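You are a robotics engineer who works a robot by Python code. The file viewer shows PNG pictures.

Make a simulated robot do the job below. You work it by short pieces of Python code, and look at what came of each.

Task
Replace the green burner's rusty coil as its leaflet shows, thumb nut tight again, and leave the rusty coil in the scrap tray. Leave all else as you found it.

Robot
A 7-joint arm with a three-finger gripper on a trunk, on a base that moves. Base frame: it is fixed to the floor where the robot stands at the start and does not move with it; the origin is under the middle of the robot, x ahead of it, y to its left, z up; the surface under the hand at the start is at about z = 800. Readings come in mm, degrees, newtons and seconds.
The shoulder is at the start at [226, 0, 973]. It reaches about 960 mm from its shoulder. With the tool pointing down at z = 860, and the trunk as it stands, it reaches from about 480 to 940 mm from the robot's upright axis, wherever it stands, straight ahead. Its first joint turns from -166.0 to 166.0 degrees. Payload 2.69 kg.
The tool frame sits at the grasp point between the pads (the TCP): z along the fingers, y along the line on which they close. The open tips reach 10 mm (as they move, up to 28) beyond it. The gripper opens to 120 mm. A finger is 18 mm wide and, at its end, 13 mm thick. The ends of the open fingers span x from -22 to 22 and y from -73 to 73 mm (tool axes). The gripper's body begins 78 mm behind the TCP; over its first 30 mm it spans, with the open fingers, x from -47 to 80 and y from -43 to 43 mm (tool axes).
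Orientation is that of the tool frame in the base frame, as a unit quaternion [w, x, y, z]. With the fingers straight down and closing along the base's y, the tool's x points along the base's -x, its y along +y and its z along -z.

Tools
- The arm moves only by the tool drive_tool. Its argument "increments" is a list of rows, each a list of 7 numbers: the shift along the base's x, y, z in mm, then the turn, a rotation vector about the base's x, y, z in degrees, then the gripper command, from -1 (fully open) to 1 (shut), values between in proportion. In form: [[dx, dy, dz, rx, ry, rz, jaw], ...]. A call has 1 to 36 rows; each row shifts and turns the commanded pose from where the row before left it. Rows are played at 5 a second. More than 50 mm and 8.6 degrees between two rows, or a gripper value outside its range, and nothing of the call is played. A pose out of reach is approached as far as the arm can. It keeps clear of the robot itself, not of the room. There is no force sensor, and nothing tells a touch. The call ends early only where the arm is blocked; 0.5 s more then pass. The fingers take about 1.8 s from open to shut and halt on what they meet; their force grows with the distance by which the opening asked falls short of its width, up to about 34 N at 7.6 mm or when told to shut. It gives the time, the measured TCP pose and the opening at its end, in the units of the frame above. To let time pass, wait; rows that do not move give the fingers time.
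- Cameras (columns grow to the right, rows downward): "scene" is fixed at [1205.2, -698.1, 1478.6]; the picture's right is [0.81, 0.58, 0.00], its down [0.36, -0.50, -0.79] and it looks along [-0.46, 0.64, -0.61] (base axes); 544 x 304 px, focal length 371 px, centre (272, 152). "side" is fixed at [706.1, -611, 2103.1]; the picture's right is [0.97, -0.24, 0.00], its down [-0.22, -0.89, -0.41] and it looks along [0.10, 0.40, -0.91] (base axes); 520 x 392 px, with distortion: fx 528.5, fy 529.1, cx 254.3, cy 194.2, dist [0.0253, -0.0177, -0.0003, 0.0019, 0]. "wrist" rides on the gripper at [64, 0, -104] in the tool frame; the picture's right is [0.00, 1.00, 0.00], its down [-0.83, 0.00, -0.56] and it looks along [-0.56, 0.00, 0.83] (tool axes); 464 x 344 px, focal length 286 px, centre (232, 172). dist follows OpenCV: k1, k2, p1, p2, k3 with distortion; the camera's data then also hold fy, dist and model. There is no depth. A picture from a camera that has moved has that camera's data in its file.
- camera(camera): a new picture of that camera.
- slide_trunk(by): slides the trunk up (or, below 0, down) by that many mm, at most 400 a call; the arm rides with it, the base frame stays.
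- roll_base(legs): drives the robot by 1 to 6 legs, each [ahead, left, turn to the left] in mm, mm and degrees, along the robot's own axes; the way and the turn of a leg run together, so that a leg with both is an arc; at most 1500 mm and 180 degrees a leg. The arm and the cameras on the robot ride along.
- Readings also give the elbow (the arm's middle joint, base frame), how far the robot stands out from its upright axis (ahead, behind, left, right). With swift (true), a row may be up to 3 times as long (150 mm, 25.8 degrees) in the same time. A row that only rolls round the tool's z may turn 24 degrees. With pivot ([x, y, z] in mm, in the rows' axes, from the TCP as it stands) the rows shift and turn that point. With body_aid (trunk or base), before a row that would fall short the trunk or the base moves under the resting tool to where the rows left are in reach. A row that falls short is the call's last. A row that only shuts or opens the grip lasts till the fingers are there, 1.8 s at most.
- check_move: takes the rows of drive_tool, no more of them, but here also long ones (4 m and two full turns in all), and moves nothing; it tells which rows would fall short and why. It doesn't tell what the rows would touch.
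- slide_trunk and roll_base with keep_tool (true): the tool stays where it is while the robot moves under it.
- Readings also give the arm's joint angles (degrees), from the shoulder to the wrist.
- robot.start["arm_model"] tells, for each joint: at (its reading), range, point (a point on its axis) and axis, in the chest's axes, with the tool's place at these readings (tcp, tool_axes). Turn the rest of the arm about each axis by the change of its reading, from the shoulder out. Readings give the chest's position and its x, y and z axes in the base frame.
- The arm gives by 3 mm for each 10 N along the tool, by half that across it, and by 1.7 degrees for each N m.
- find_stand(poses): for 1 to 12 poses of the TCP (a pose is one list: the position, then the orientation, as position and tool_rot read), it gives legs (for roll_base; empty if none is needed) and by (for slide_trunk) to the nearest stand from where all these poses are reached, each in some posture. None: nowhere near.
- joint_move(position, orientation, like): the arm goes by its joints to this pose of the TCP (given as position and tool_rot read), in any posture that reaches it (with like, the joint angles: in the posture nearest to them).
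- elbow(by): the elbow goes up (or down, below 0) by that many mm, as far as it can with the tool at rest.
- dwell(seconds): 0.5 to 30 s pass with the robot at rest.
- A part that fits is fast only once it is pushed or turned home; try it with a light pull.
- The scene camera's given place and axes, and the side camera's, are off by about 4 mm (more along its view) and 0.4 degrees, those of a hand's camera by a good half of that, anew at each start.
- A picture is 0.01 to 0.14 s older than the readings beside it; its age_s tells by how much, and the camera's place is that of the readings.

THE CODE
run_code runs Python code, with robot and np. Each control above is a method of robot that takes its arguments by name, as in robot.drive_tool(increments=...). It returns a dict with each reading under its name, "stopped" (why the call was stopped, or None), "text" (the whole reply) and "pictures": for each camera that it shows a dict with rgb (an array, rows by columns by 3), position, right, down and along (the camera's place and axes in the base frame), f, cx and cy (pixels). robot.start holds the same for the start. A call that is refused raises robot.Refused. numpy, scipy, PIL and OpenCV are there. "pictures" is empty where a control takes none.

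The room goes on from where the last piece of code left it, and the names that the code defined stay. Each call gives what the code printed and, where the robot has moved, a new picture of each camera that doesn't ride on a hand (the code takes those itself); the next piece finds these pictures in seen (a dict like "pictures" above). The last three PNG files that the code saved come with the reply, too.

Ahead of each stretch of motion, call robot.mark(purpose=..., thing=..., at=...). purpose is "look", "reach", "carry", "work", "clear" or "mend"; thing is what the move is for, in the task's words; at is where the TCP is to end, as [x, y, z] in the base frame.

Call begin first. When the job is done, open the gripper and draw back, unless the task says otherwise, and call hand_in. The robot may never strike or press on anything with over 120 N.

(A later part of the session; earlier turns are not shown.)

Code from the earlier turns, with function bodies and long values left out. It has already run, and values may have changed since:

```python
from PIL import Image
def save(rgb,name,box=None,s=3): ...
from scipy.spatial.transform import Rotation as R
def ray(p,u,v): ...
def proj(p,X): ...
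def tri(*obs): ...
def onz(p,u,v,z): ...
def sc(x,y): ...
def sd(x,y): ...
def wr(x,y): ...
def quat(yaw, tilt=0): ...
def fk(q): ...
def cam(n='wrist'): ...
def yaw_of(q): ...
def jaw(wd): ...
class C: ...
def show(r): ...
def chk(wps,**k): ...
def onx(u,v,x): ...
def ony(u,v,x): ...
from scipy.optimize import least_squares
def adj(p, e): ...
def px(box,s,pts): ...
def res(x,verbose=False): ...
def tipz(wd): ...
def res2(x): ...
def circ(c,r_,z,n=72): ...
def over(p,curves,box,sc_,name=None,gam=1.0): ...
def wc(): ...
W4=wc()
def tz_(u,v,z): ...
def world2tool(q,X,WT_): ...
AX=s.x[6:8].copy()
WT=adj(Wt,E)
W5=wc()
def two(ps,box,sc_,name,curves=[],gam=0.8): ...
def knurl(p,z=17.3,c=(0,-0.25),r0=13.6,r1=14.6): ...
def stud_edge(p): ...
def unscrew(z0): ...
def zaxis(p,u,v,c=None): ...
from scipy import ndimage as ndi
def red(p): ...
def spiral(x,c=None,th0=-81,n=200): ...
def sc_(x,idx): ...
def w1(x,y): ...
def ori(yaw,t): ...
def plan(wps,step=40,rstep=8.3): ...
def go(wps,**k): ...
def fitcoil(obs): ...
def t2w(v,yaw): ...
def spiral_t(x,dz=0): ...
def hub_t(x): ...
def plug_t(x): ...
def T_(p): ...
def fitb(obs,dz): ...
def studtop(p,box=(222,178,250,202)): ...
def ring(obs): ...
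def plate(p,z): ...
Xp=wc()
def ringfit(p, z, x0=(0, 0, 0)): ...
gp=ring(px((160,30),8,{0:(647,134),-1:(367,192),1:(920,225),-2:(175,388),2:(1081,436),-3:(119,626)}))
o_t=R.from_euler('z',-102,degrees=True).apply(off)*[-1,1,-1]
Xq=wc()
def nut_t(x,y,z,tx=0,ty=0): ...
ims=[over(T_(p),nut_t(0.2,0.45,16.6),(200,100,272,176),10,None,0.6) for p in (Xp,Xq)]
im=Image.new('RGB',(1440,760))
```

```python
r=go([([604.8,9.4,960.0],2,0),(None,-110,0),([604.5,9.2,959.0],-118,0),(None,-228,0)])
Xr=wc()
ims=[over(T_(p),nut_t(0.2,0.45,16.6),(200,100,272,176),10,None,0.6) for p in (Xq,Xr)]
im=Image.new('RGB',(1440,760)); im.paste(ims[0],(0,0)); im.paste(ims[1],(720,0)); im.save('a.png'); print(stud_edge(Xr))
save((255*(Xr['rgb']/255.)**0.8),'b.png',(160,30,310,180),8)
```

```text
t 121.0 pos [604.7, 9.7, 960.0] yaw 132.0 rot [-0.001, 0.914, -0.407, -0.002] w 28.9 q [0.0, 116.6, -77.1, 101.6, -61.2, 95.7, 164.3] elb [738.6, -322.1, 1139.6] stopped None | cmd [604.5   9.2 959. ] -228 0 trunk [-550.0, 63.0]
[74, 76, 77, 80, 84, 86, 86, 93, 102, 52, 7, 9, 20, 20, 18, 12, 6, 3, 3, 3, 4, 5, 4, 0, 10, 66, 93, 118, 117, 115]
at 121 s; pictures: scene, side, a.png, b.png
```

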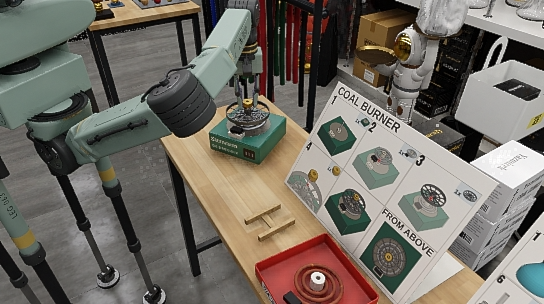

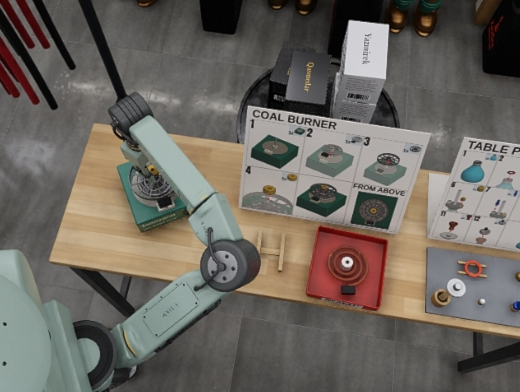

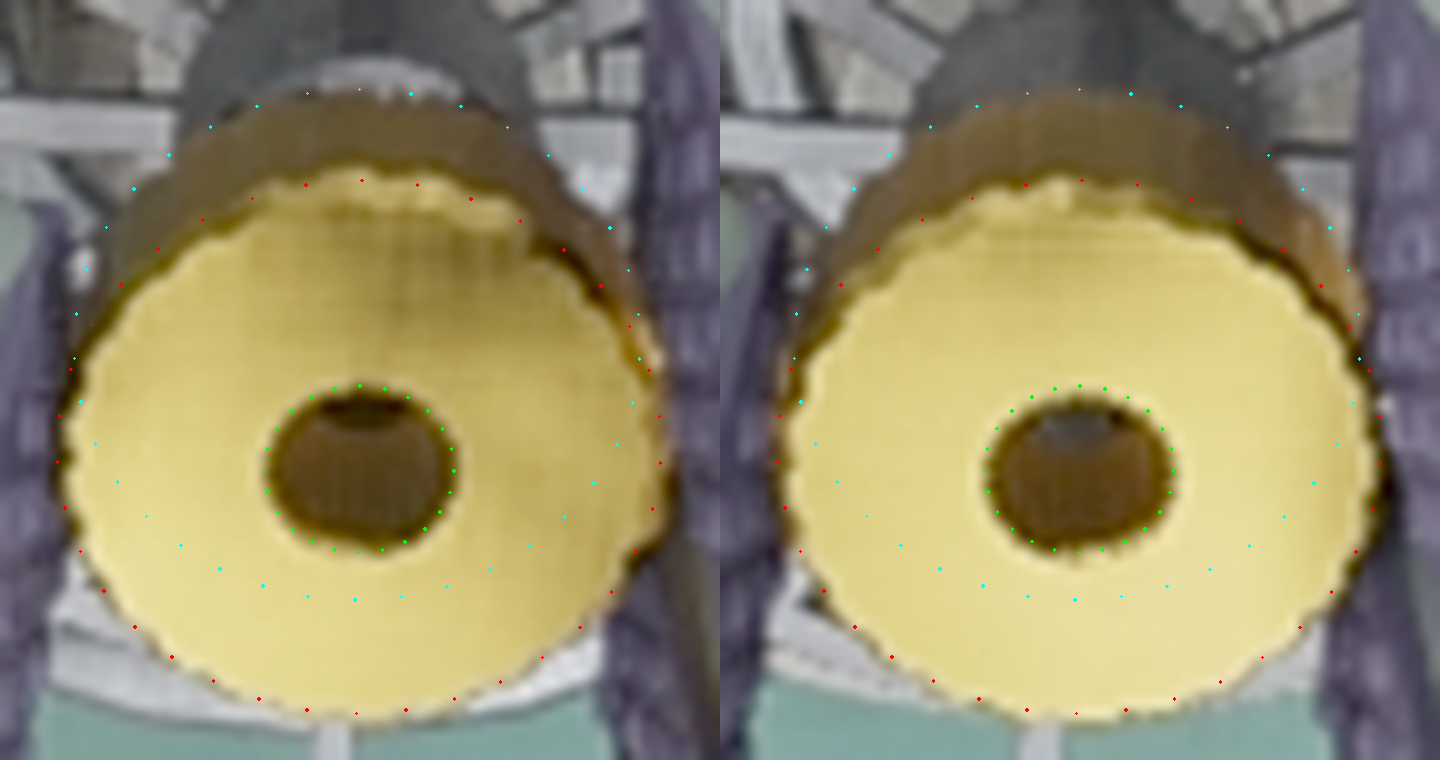

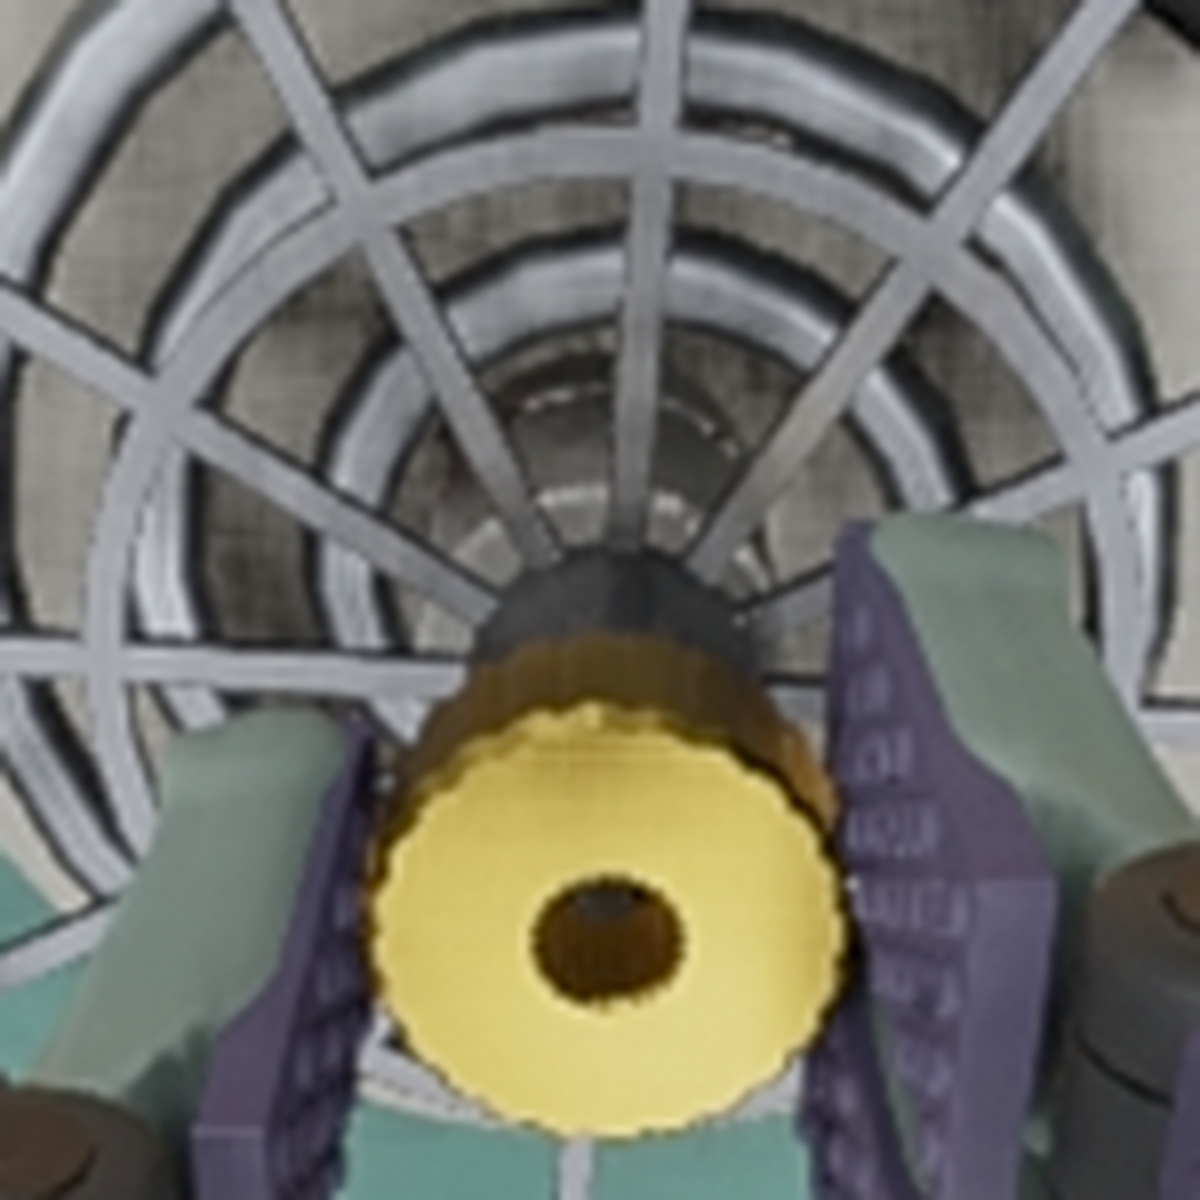

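```python
def nutpics(ps,name):
    ims=[over(T_(p),[],(200,100,272,176),10 if len(ps)<3 else 6.5,None,0.8) for p in ps]
    im=Image.new('RGB',(sum(i.width for i in ims),ims[0].height)); x=0
    for i in ims: im.paste(i,(x,0)); x+=i.width
    im.save(name)
    for p in ps: print(stud_edge(p))
def screw(z0,end=-228):
    r=go([([604.4,9.2,z0],None,42),(None,102,42),(None,None,0)])
    A=wc()
    mid=(102+end)/2
    r=go([(None,mid+4,0),([604.4,9.2,z0-1.5*(102-end)/330],mid-4,0),(None,end,0)])
    B=wc(); nutpics([A,B],'a.png'); over(B,[circ(AX,37.4,908,36)],(0,0,464,344),2.5,'b.png')
    return A,B
Xs,Xt=screw(959.5)
```

```text
t 125.5 pos [605.9, 7.5, 959.7] yaw 102.3 rot [-0.001, 0.779, -0.627, 0.0] w 28.9 q [-3.3, 106.0, -69.3, 101.7, -69.4, 106.1, -161.2] elb [752.7, -299.7, 1083.7] stopped None | cmd [604.4   9.2 959.5] 102 0 trunk [-550.0, 63.0]
t 128.9 pos [605.0, 9.2, 957.9] yaw 131.8 rot [-0.001, 0.913, -0.408, 0.001] w 28.9 q [0.2, 117.6, -77.9, 101.7, -60.7, 95.2, 164.2] elb [731.5, -327.3, 1144.3] stopped None | cmd [604.4   9.2 958. ] -228 0 trunk [-550.0, 63.0]
[57, 60, 63, 65, 63, 66, 66, 68, 70, 72, 71, 79, 93, 62, 57, 56, 60, 61, 48, 18, 7, 5, 5, 5, 4, 6, 5, 1, 0, 30]
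[70, 71, 74, 75, 76, 81, 86, 89, 88, 92, 91, 105, 124, 107, 127, 128, 122, 121, 102, 75, 25, 8, 7, 6, 5, 6, 2, 0, 23, 81]
at 129 s; pictures: scene, side, a.png, b.png
```

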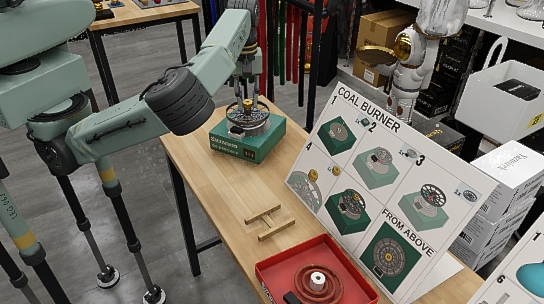

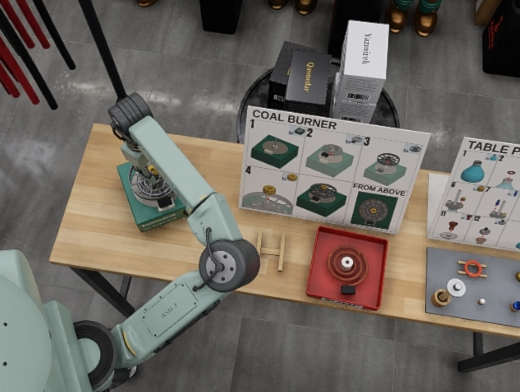

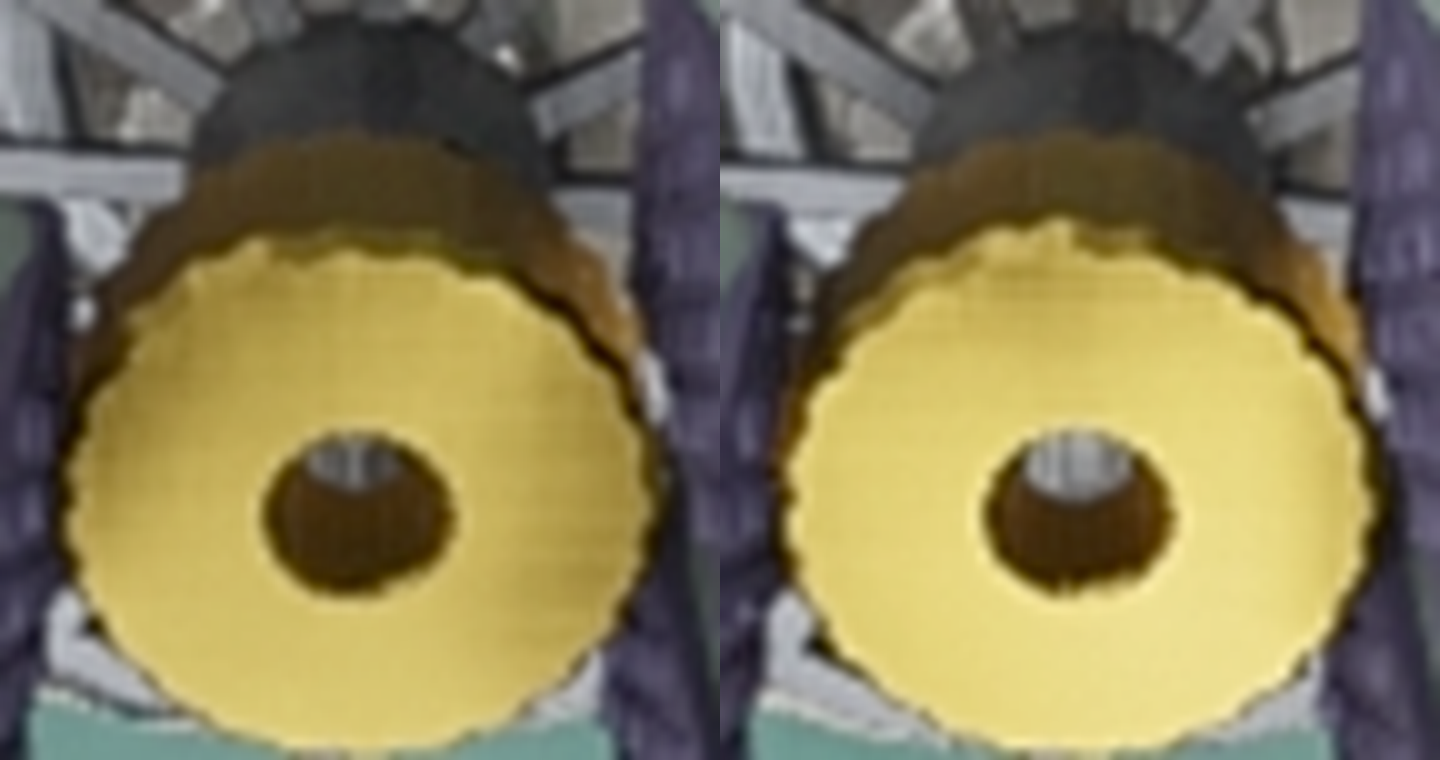

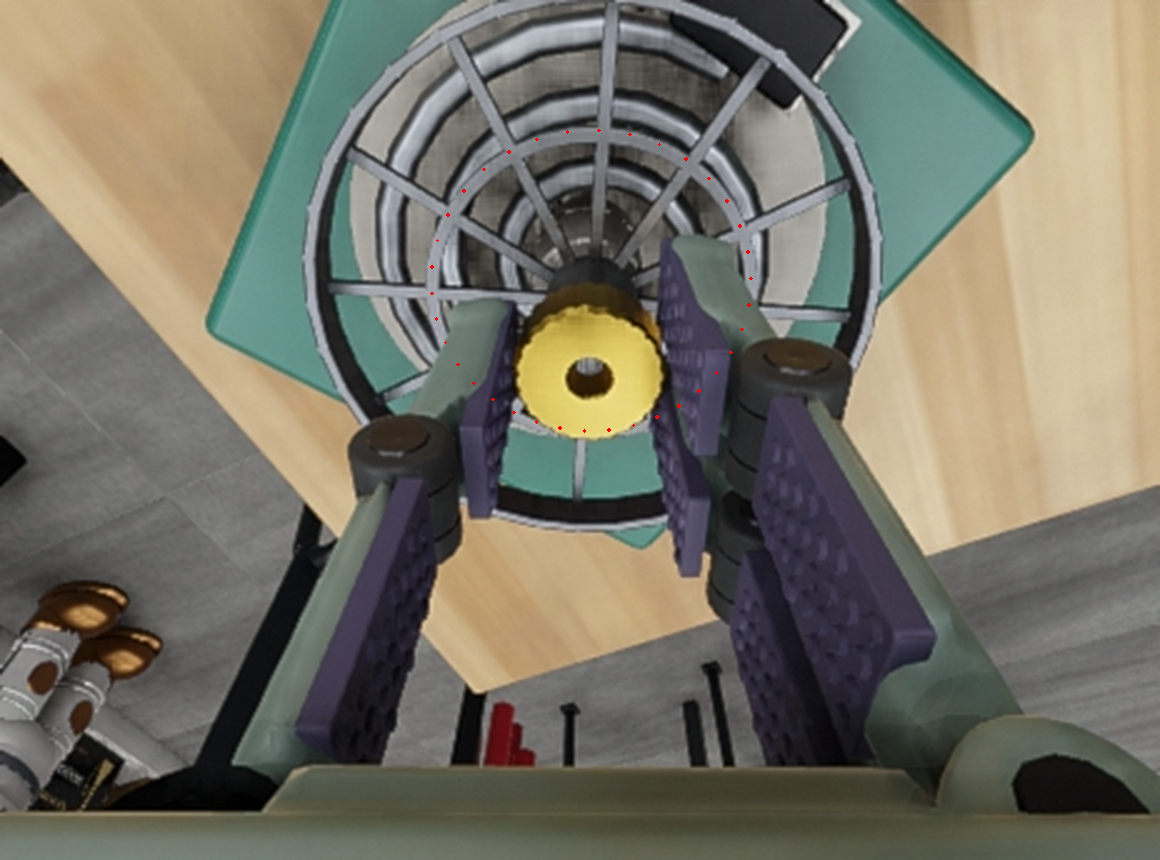

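```python
def screw(z0,end=-228):
    r=go([([604.2,10.5,z0],None,42),(None,102,42),(None,None,0)])
    A=wc()
    mid=(102+end)/2
    r=go([(None,mid+4,0),([604.4,9.5,z0-1.4*(102-end)/330],mid-4,0),(None,end,0)])
    B=wc(); nutpics([A,B],'a.png'); over(B,[circ(AX,37.4,908,36)],(0,0,464,344),2.5,'b.png')
    return A,B
Xu,Xv=screw(959.0)
```

```text
t 133.2 pos [605.6, 10.2, 959.6] yaw 102.1 rot [-0.001, 0.778, -0.629, -0.001] w 28.9 q [-4.0, 104.4, -68.3, 101.7, -70.7, 107.3, -160.4] elb [755.0, -298.0, 1075.2] stopped None | cmd [604.2  10.5 959. ] 102 0 trunk [-550.0, 63.0]
t 136.7 pos [605.8, 10.9, 956.9] yaw 131.9 rot [-0.003, 0.913, -0.407, 0.001] w 29.0 q [0.0, 117.1, -77.7, 101.8, -61.1, 95.3, 164.4] elb [736.2, -324.7, 1143.6] stopped None | cmd [604.4   9.5 957.6] -228 0 trunk [-550.0, 63.0]
[58, 58, 62, 64, 63, 65, 66, 71, 83, 74, 114, 124, 115, 115, 118, 114, 54, 11, 6, 4, 4, 4, 5, 2, 0, 10, 54, 92, 85, 82]
[68, 69, 70, 73, 76, 79, 82, 88, 95, 104, 164, 181, 173, 164, 158, 148, 138, 114, 42, 7, 6, 4, 2, 0, 8, 50, 79, 118, 114, 112]
at 137 s; pictures: scene, side, a.png, b.png
```

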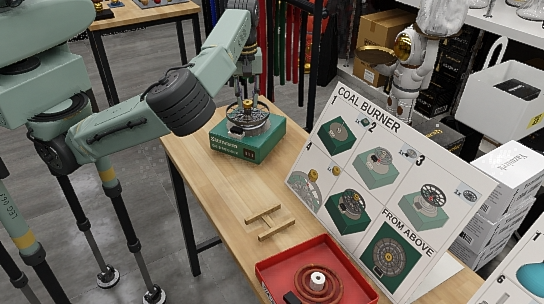

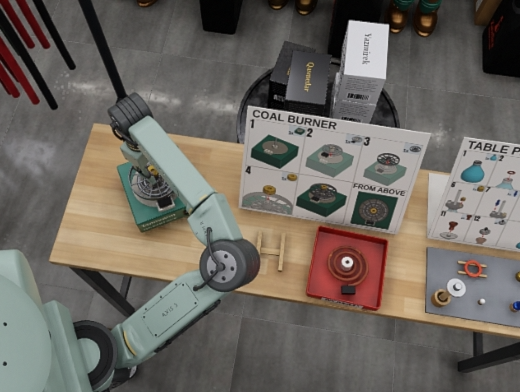

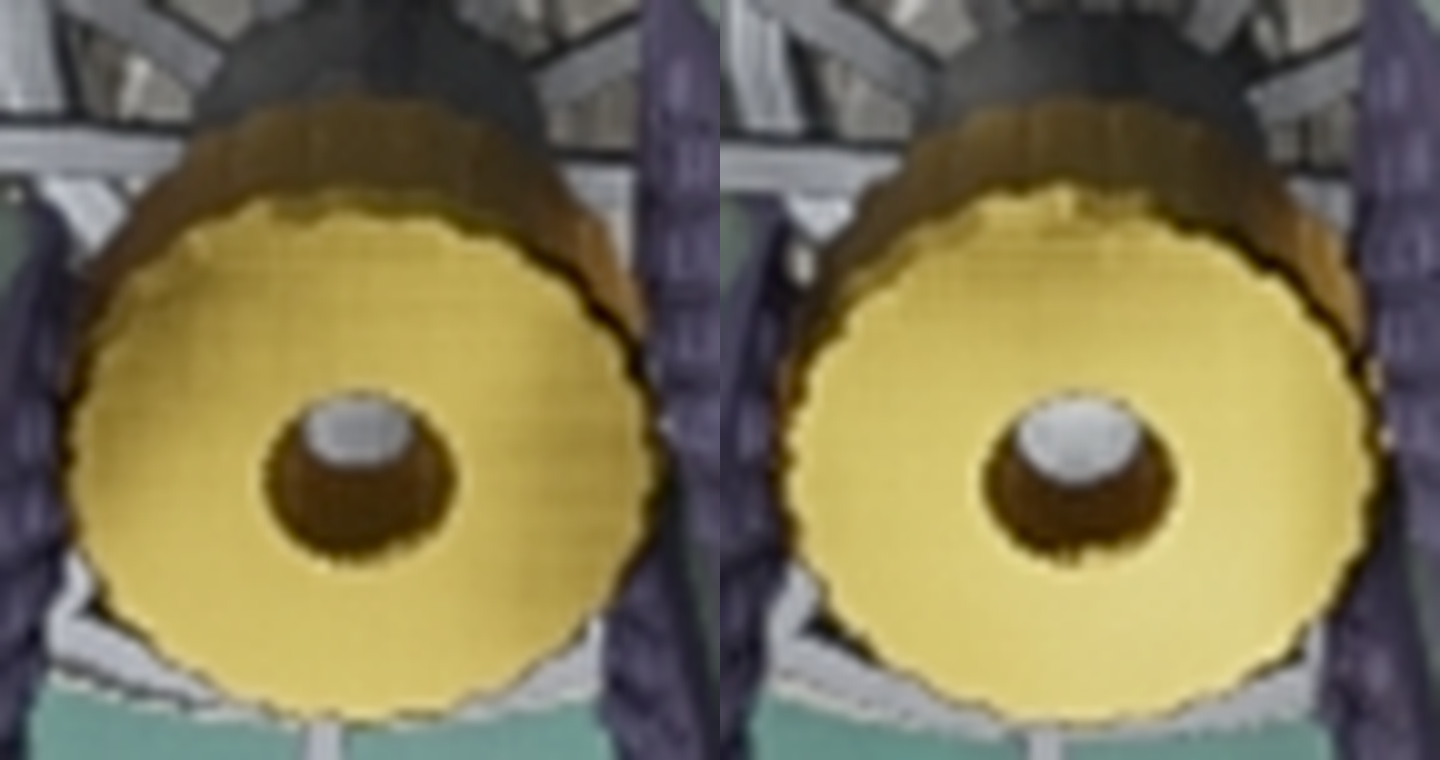

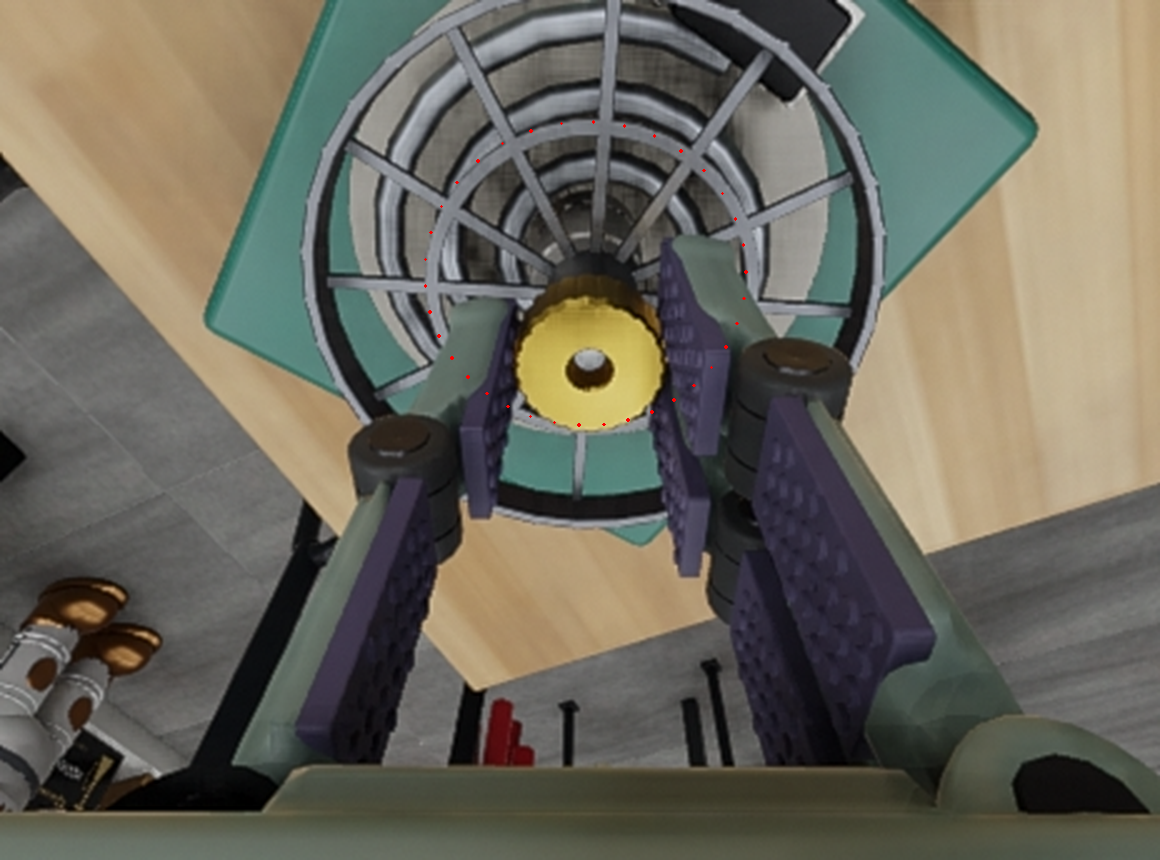

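```python
Xw,Xx=screw(957.9)
```

```text
t 140.9 pos [606.2, 10.4, 956.5] yaw 102.0 rot [-0.001, 0.777, -0.629, 0.0] w 29.0 q [-3.1, 106.7, -70.1, 102.0, -69.1, 105.0, -161.2] elb [749.1, -303.7, 1088.6] stopped None | cmd [604.2  10.5 957.9] 102 0 trunk [-550.0, 63.0]
t 144.4 pos [605.4, 10.1, 957.5] yaw 131.7 rot [-0.001, 0.912, -0.409, 0.001] w 29.0 q [0.0, 117.1, -77.9, 101.9, -61.1, 95.1, 164.5] elb [734.6, -324.1, 1142.2] stopped None | cmd [604.4   9.5 956.5] -228 0 trunk [-550.0, 63.0]
[54, 57, 60, 62, 61, 64, 65, 67, 68, 78, 98, 117, 148, 150, 143, 134, 124, 121, 100, 38, 9, 6, 4, 4, 3, 0, 0, 36, 95, 88]
[73, 75, 77, 80, 82, 86, 90, 93, 92, 106, 128, 164, 202, 207, 205, 199, 189, 187, 190, 189, 80, 9, 8, 4, 1, 1, 29, 88, 128, 127]
at 144 s; pictures: scene, side, a.png, b.png
```

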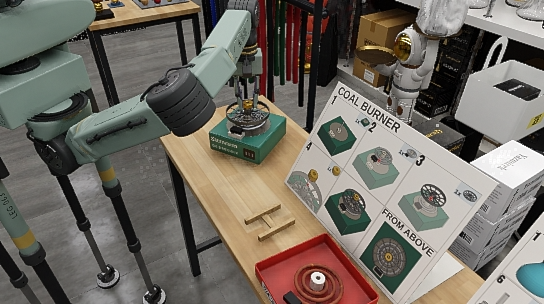

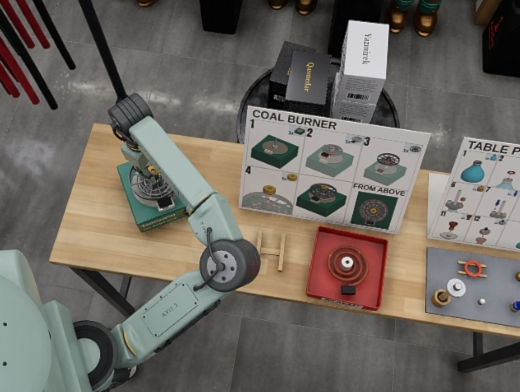

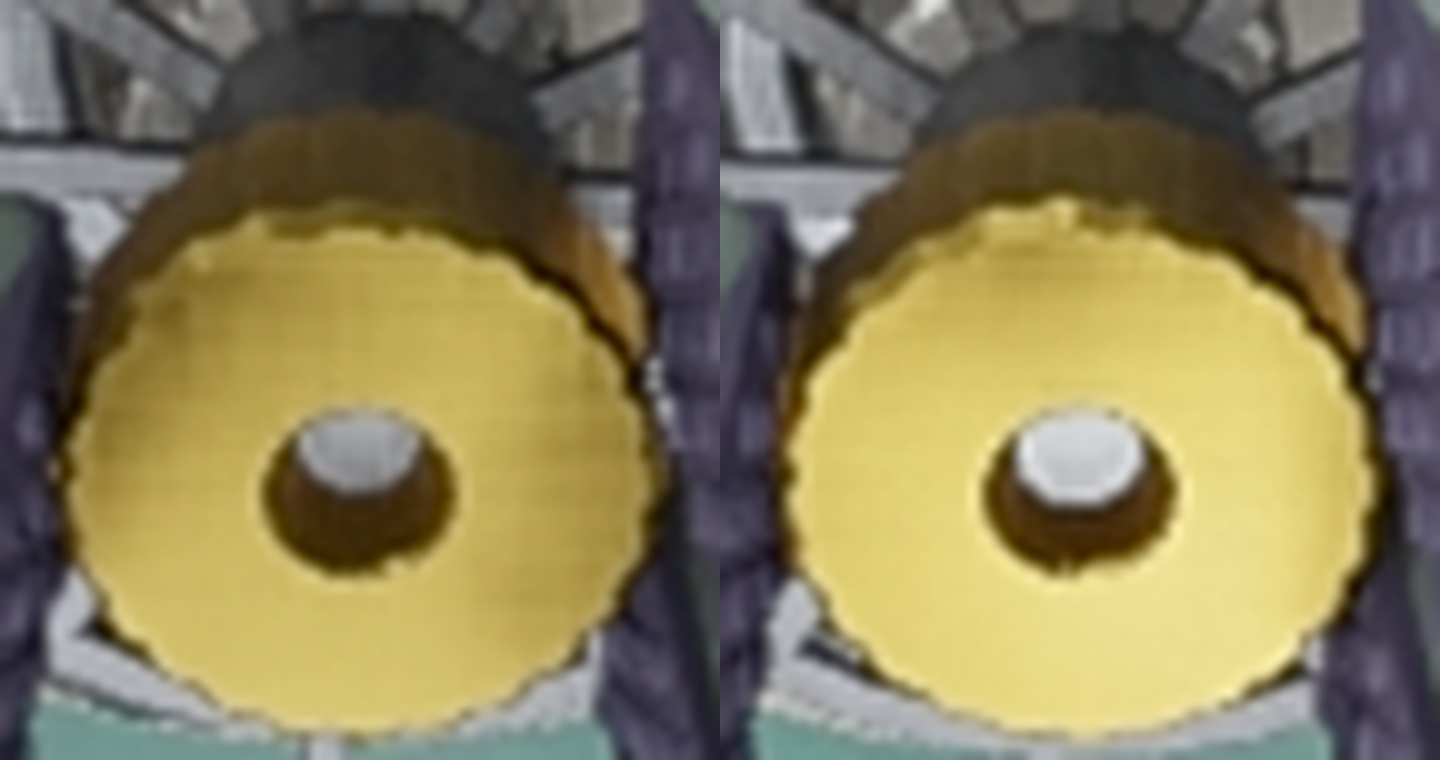

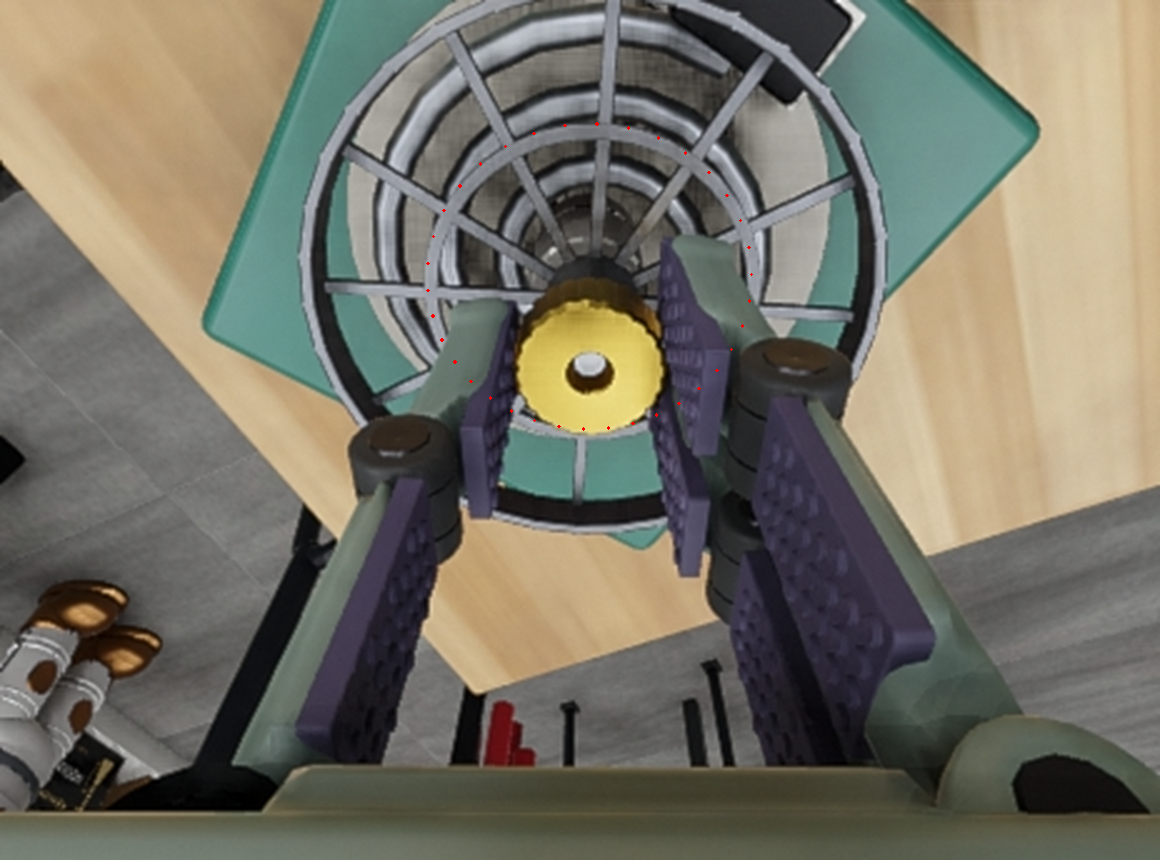

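```python
def burner_pose(p):
    g=p['rgb'].astype(float); gr=(g[...,1]-g[...,0])/(g.sum(2)/3+5)
    wood=(gr<-0.08)&(g[...,0]-g[...,2]>35)&(g.mean(2)>110); green=(gr>0.3)
    bd=ndi.binary_dilation(wood,iterations=2)&ndi.binary_dilation(green,iterations=1)&~wood
    bd[230:]=False; bd[:3]=False; bd[90:,150:330]=False
    v,u=np.nonzero(bd); X=np.array([onz(p,a+.5,b+.5,865) for a,b in zip(u,v)])[:,:2]-AX
    def f(x):
        c,s_=np.cos(np.radians(x[0])),np.sin(np.radians(x[0])); Y=X-x[1:3]
        a=Y@[c,s_]; b=Y@[-s_,c]; return np.r_[np.maximum(abs(a)-x[3],abs(b)-x[4]),x[1:3]*0.3,(x[3:]-[83,87])*0.3]
    o=least_squares(f,[9,0,0,83,87],loss='soft_l1'); return o.x.round(1),len(X)
def knurl_phase(p):
    g=p['rgb'].astype(float); yel=(g[...,0]+g[...,1])/2-g[...,2]; yel=yel/(g.mean(2)+30)
    sub=yel[125:170,215:257]; 
    # hole centre from the bright face's outline
    a=np.radians(np.arange(125,236,1.5)); rs=np.arange(11.5,18,0.1); out=[]
    for t in a:
        uv=proj(WT,np.stack([rs*np.cos(t)+0.2,rs*np.sin(t)+0.45,np.full(len(rs),16.5)],1))-0.5
        v=ndi.map_coordinates(yel,uv.T[::-1],order=1); v0=v[:8].mean(); out.append(rs[0]+0.1*np.clip(v/v0,0,1)[:np.argmax(v<0.25*v0)+3].sum())
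    out=np.array(out); A=np.stack([np.cos(24*a),np.sin(24*a),a*0+1,np.cos(a),np.sin(a),np.cos(2*a),np.sin(2*a)],1)
    c=np.linalg.lstsq(A,out,rcond=None)[0]; return round(float(np.degrees(np.arctan2(c[1],c[0]))/24),1),round(float(np.hypot(c[0],c[1])),2)
for nm in 'W5 W6 W7 Wa Wb Xo Xp Xr Xs Xt Xu Xv Xw Xx'.split():
    p=globals()[nm]; print(nm,knurl_phase(p),burner_pose(p))
```

```text
W5 (-0.1, 0.01) (array([ 9.1, -0.5,  1.6, 84.1, 88.9]), 331)
W6 (-1.6, 0.09) (array([ 9. , -1. , -0.4, 83.7, 88.6]), 322)
W7 (-1.8, 0.08) (array([ 9.1,  0.3, -0.3, 83.9, 86.6]), 262)
Wa (-2.3, 0.07) (array([ 9.1, -0.4,  0.6, 84.6, 89.5]), 319)
Wb (-3.4, 0.07) (array([ 9.2, -0.1,  0.9, 84.1, 87.9]), 279)
Xo (-3.6, 0.08) (array([ 9.1, -0.4,  0.5, 84.2, 87.6]), 318)
Xp (-3.2, 0.08) (array([ 9.2, -0.3,  0.4, 84.1, 87.4]), 319)
Xr (-3.1, 0.1) (array([ 9.2,  0.5, -0.2, 83.8, 88.6]), 338)
Xs (0.1, 0.03) (array([ 8.9, -0.6,  0.8, 84.2, 87.8]), 315)
Xt (1.1, 0.04) (array([ 9.1,  0.1,  0.8, 84.4, 89.4]), 339)
Xu (-1.9, 0.1) (array([ 9. ,  0. ,  0.8, 83.8, 87.8]), 314)
Xv (-1.2, 0.11) (array([ 9.1, -1.3, -0.1, 84.6, 89.4]), 307)
Xw (-1.2, 0.1) (array([ 9.2, -0.6,  1.2, 84.3, 88.3]), 304)
Xx (-2.8, 0.03) (array([ 9. , -0.8,  0.9, 84.6, 89.5]), 326)
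at 144 s; pictures: none, as the robot has not moved
```

```python
def knurl_phase(p,ret=False):
    g=p['rgb'].astype(float); yel=(g[...,0]+g[...,1])/2-g[...,2]
    c0=np.array([0.2,0.45]); a=np.radians(np.arange(120,241,1.)); rs=np.arange(12,17.5,0.05)
    for it in range(3):
        out=[]
        for t in a:
            uv=proj(WT,np.stack([rs*np.cos(t)+c0[0],rs*np.sin(t)+c0[1],np.full(len(rs),16.5)],1))-0.5
            v=ndi.map_coordinates(yel,uv.T[::-1],order=3,prefilter=False); h=(v[:10].mean()+min(v[-25:].mean(),15))/2; i=max(1,np.argmax(v<h))
            out.append(rs[i-1]+0.05*(v[i-1]-h)/(v[i-1]-v[i]+1e-9))
        out=np.array(out); c=np.linalg.lstsq(np.stack([np.cos(a),np.sin(a)],1),out-14.6,rcond=None)[0]; c0=c0+c
    hp=out-np.polyval(np.polyfit(a-np.pi,out,5),a-np.pi); z=(hp*np.exp(24j*a)).mean()*2
    return round(float(np.degrees(np.angle(z))/24),1),round(float(abs(z)),2)
for nm in 'W4 W5 W6 W7 Wa Wb Xo Xp Xr Xs Xt Xu Xv Xw Xx'.split():
    p=globals()[nm]; print(nm,knurl_phase(p))
```

```text
W4 (-2.5, 0.03)
W5 (-3.7, 0.06)
W6 (-3.4, 0.05)
W7 (-3.1, 0.06)
Wa (-2.4, 0.08)
Wb (-2.5, 0.07)
Xo (-3.3, 0.09)
Xp (-3.3, 0.09)
Xr (-3.1, 0.1)
Xs (-2.3, 0.1)
Xt (-2.6, 0.09)
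Xu (-2.8, 0.09)
Xv (-1.5, 0.09)
Xw (-2.2, 0.1)
Xx (-1.5, 0.09)
at 144 s; pictures: none, as the robot has not moved
```

```python
robot.mark(purpose="work",thing="thumb nut (tighten)",at=[604.4,9.5,956])
r=go([([604.2,10.5,957.0],None,42),(None,102,42),(None,None,0)])
Y0=wc(); k0=knurl_phase(Y0); print(k0,burner_pose(Y0))
def dphi(a,b): return (a-b+7.5)%15-7.5
YS=[Y0]
r=go([(None,10,0),([604.4,9.7,956.3],2,0),(None,-45,0)])
while True:
    Y=wc(); YS.append(Y); k=knurl_phase(Y); b=burner_pose(Y); lag=(yaw_of(r['tool_rot'])-C.yaw+180)%360-180
    print('   yaw',C.yaw,'knurl',k,'burner',b,'lag',round(lag,1))
    if abs(dphi(k[0],k0[0]))>2.2 or abs(b[0][0]-9.1)>0.9 or lag>1.0 or C.yaw<-210: break
    r=go([(None,C.yaw-22.5,0)])
nutpics([Y0,YS[-2],YS[-1]],'a.png'); over(YS[-1],[circ(AX,37.4,908,36)],(0,0,464,344),2.5,'b.png')
```

```text
t 148.6 pos [605.6, 9.8, 957.9] yaw 102.0 rot [0.001, 0.777, -0.629, -0.001] w 29.0 q [-3.1, 106.7, -70.1, 101.7, -68.9, 105.1, -161.4] elb [752.1, -302.5, 1086.3] stopped None | cmd [604.2  10.5 957. ] 102 0 trunk [-550.0, 63.0]
(-1.8, 0.08) (array([ 9.1, -1.3,  0.5, 84.3, 87.7]), 314)
t 150.5 pos [603.8, 10.0, 956.9] yaw -45.2 rot [0.0, 0.384, 0.923, 0.003] w 29.0 q [-0.5, 114.4, -75.8, 102.1, -63.1, 97.5, -17.2] elb [739.5, -316.6, 1128.5] stopped None | cmd [604.4   9.7 956.3] -45 0 trunk [-550.0, 63.0]
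   yaw -45 knurl (-2.7, 0.07) burner (array([ 9. ,  0.7, -1.2, 84.9, 89.9]), 299) lag -0.2
t 151.1 pos [603.7, 10.2, 956.8] yaw -67.4 rot [0.0, 0.555, 0.832, 0.002] w 29.0 q [-0.6, 114.3, -75.7, 102.1, -63.3, 97.6, 5.2] elb [743.4, -317.3, 1125.9] stopped None | cmd [604.4   9.7 956.3] -67.5 0 trunk [-550.0, 63.0]
   yaw -67.5 knurl (-1.7, 0.07) burner (array([ 9.1,  1.5, -0.2, 83.9, 87.5]), 344) lag 0.1
t 151.7 pos [603.6, 10.4, 956.7] yaw -90.2 rot [0.0, 0.708, 0.706, 0.002] w 29.0 q [-0.6, 114.2, -75.7, 102.2, -63.4, 97.7, 28.0] elb [743.4, -317.3, 1125.9] stopped None | cmd [604.4   9.7 956.3] -90.0 0 trunk [-550.0, 63.0]
   yaw -90.0 knurl (-1.9, 0.08) burner (array([ 8.9,  0. ,  0. , 84. , 87. ]), 317) lag -0.2
t 152.3 pos [603.7, 10.5, 956.6] yaw -112.6 rot [0.001, 0.832, 0.555, 0.003] w 29.0 q [-0.6, 114.6, -76.0, 102.0, -63.1, 97.4, 50.0] elb [737.6, -319.2, 1130.1] stopped None | cmd [604.4   9.7 956.3] -112.5 0 trunk [-550.0, 63.0]
   yaw -112.5 knurl (-1.9, 0.08) burner (array([ 8.8, -0.7, -0.4, 83.7, 88.7]), 298) lag -0.1
t 152.8 pos [603.9, 9.4, 956.3] yaw -134.6 rot [-0.001, 0.922, 0.386, 0.002] w 29.0 q [-0.5, 114.3, -75.9, 102.2, -63.4, 97.4, 72.3] elb [741.7, -319.6, 1127.5] stopped None | cmd [604.4   9.7 956.3] -135.0 0 trunk [-550.0, 63.0]
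   yaw -135.0 knurl (-1.9, 0.11) burner (array([ 9. ,  0.6, -0. , 84.1, 89.2]), 292) lag 0.4
t 153.4 pos [604.3, 9.2, 956.0] yaw -157.0 rot [0.0, 0.98, 0.199, 0.003] w 29.0 q [-0.5, 114.4, -75.9, 102.2, -63.4, 97.4, 94.7] elb [741.7, -319.6, 1127.5] stopped None | cmd [604.4   9.7 956.3] -157.5 0 trunk [-550.0, 63.0]
   yaw -157.5 knurl (-6.0, 0.11) burner (array([ 8.9, -0.8, -0.1, 83.8, 89.6]), 365) lag 0.5
[60, 63, 66, 67, 66, 68, 69, 70, 72, 84, 101, 168, 186, 181, 178, 171, 158, 151, 142, 123, 48, 10, 8, 6, 3, 0, 3, 39, 104, 93]
[71, 69, 68, 72, 85, 88, 90, 92, 92, 103, 124, 217, 237, 234, 236, 234, 234, 230, 232, 235, 202, 83, 14, 10, 4, 2, 25, 76, 143, 137]
[78, 81, 81, 82, 83, 83, 88, 90, 93, 101, 124, 142, 200, 213, 212, 212, 209, 202, 203, 208, 205, 99, 20, 10, 5, 0, 10, 76, 116, 140]
at 153 s; pictures: scene, side, a.png, b.png
```

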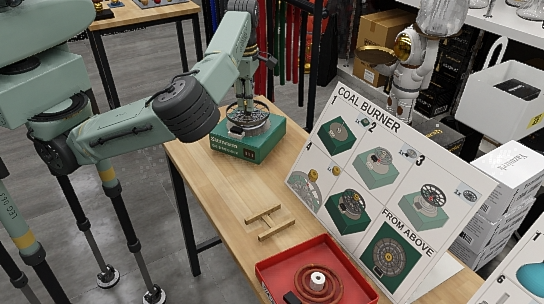

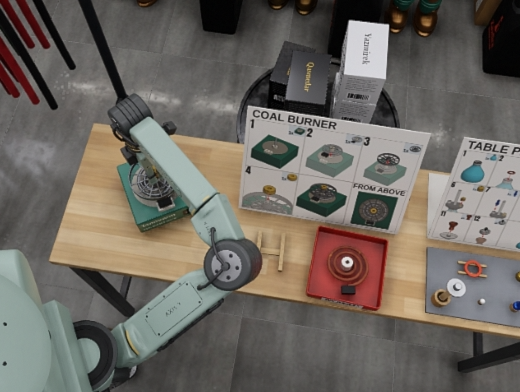

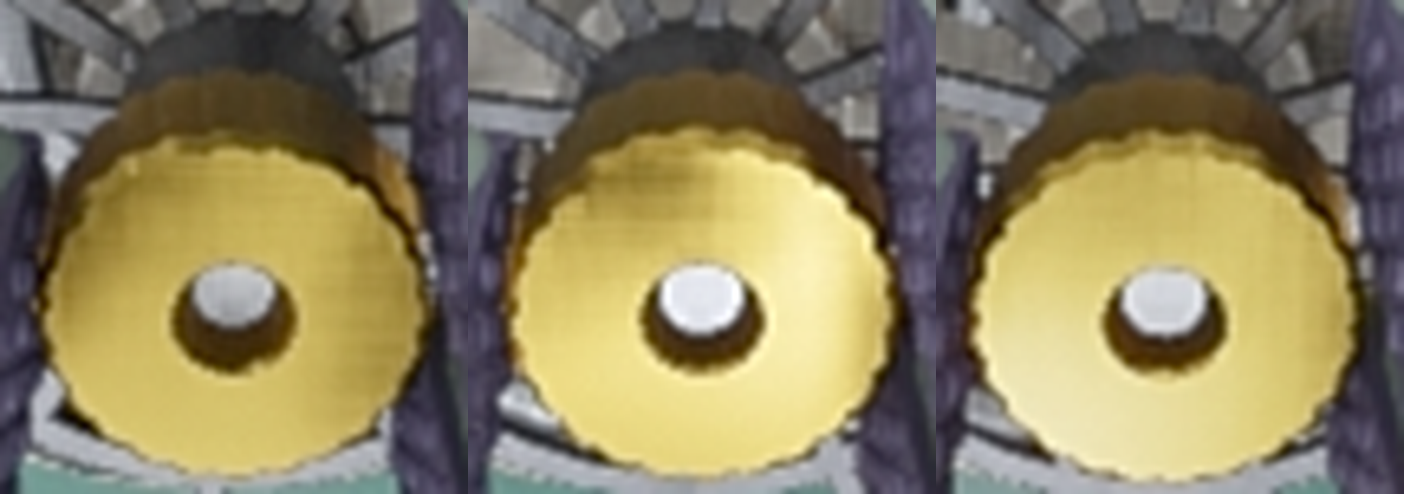

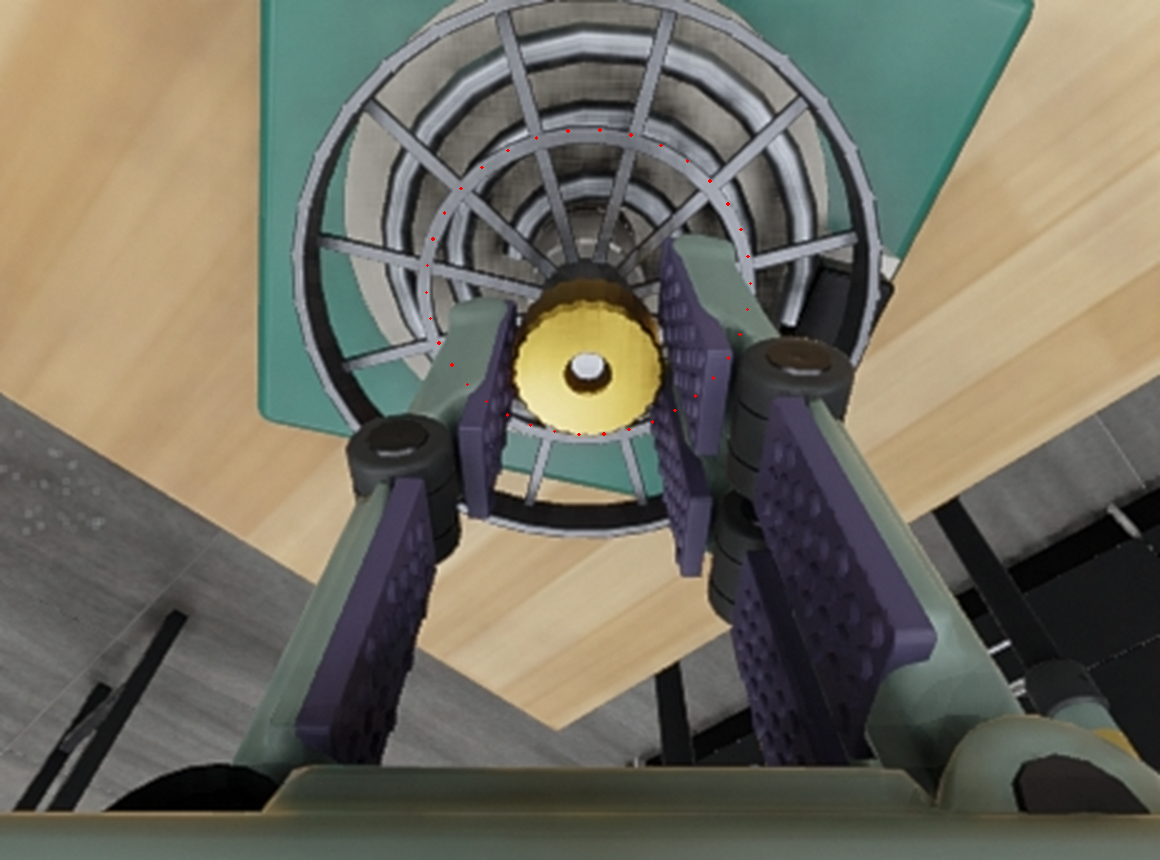

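```python
r=go([(None,C.yaw-10,0),(None,C.yaw-20,0)])
Y=wc(); YS.append(Y); print(knurl_phase(Y),burner_pose(Y),(yaw_of(r['tool_rot'])-C.yaw+180)%360-180)
nutpics([W5,Y],'a.png')
```

```text
t 154.3 pos [605.6, 9.8, 956.1] yaw -177.3 rot [-0.001, 1.0, 0.024, 0.002] w 29.0 q [-0.7, 113.9, -75.6, 102.1, -63.7, 98.0, 115.0] elb [738.9, -317.6, 1125.0] stopped None | cmd [604.4   9.7 956.3] -177.5 0 trunk [-550.0, 63.0]
(0.6, 0.12) (array([ 9. , -0.1,  0.8, 83. , 89. ]), 375) 0.24989010680974388
[84, 88, 89, 92, 96, 97, 98, 112, 131, 194, 220, 221, 220, 219, 212, 208, 211, 214, 154, 55, 9, 6, 0, 8, 60, 92, 132, 131, 129, 129]
[98, 99, 102, 104, 106, 108, 110, 110, 113, 117, 129, 152, 202, 234, 239, 239, 237, 232, 228, 229, 234, 210, 86, 12, 7, 0, 6, 57, 127, 170]
at 154 s; pictures: scene, side, a.png
```

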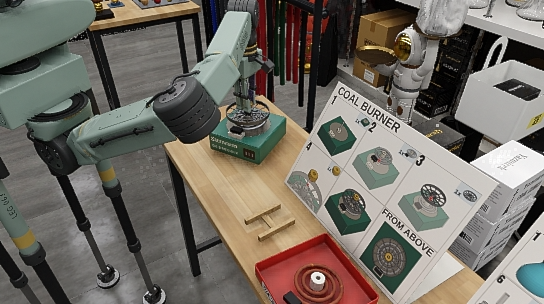

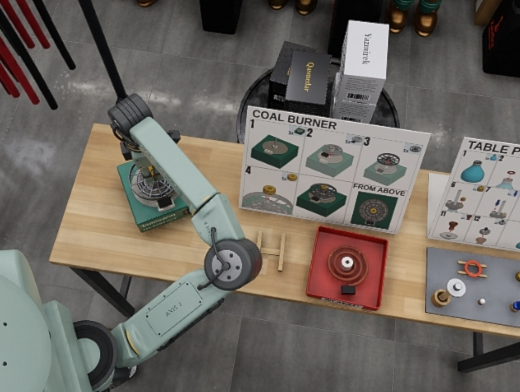

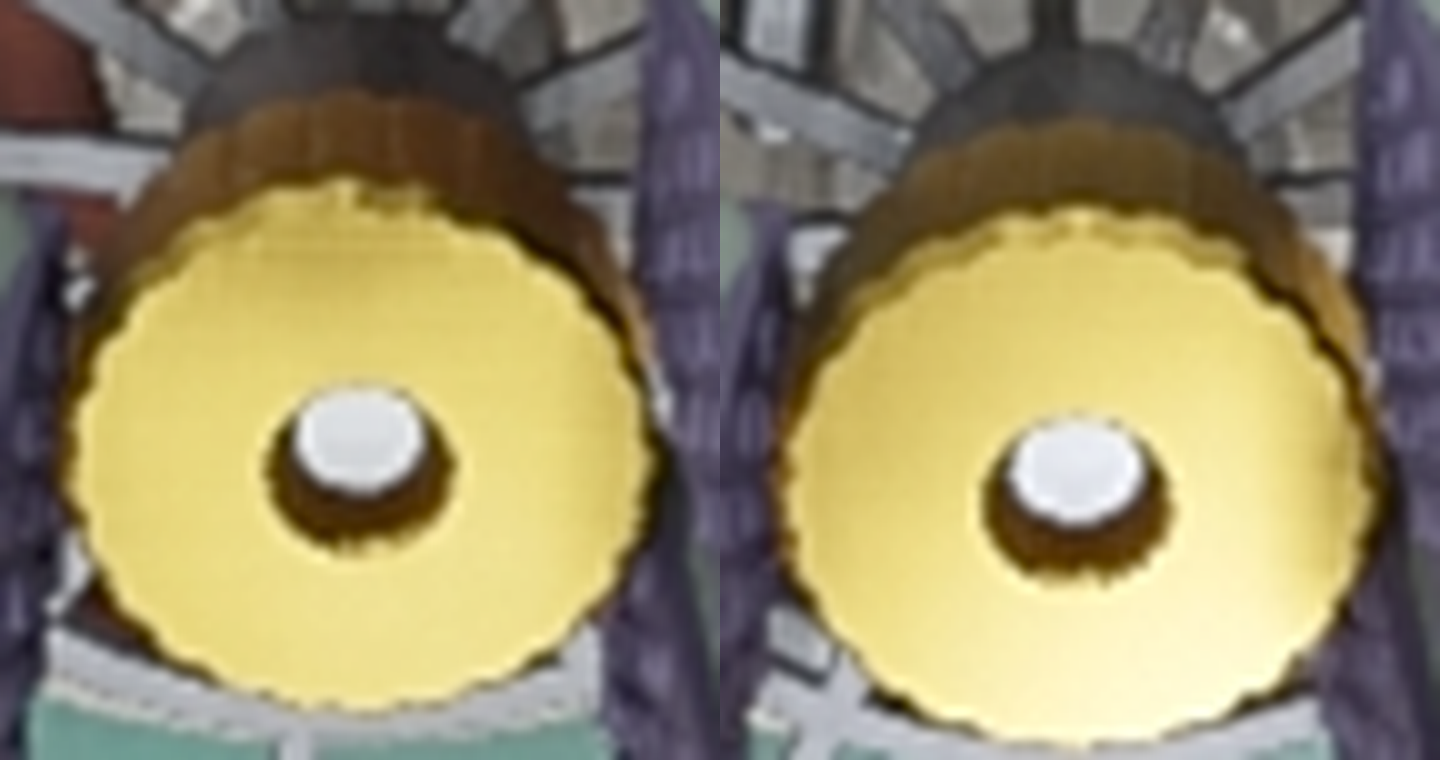

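```python
def psi(p):
    yw=np.degrees(np.arctan2(-p['right'][0],p['right'][1])); return round((knurl_phase(p)[0]-yw)%15,1)
r=go([(None,C.yaw-10,0)])
Y=wc(); YS.append(Y); print(knurl_phase(Y),burner_pose(Y),(yaw_of(r['tool_rot'])-C.yaw+180)%360-180)
print('start',psi(W4),psi(W5),'now',[psi(p) for p in YS])
nutpics(YS[-3:],'a.png')
```

```text
t 154.8 pos [605.1, 10.0, 956.2] yaw 172.9 rot [0.0, 0.998, -0.062, 0.002] w 29.0 q [-0.8, 114.0, -75.9, 102.1, -63.5, 97.7, 125.0] elb [742.1, -321.4, 1129.2] stopped None | cmd [604.4   9.7 956.3] -187.5 0 trunk [-550.0, 63.0]
(6.8, 0.1) (array([ 8.9, -1.8, -0.5, 83.7, 89.5]), 398) 0.39025103161782226
start 13.4 12.3 now [np.float64(0.7), np.float64(12.2), np.float64(5.6), np.float64(13.0), np.float64(5.3), np.float64(12.3), np.float64(0.7), np.float64(12.5), np.float64(13.7)]
[78, 81, 81, 82, 83, 83, 88, 90, 93, 101, 124, 142, 200, 213, 212, 212, 209, 202, 203, 208, 205, 99, 20, 10, 5, 0, 10, 76, 116, 140]
[98, 99, 102, 104, 106, 108, 110, 110, 113, 117, 129, 152, 202, 234, 239, 239, 237, 232, 228, 229, 234, 210, 86, 12, 7, 0, 6, 57, 127, 170]
[73, 74, 75, 76, 77, 79, 80, 82, 86, 98, 118, 183, 205, 207, 206, 202, 193, 188, 188, 187, 148, 56, 10, 6, 0, 2, 44, 94, 112, 108]
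at 155 s; pictures: scene, side, a.png
```

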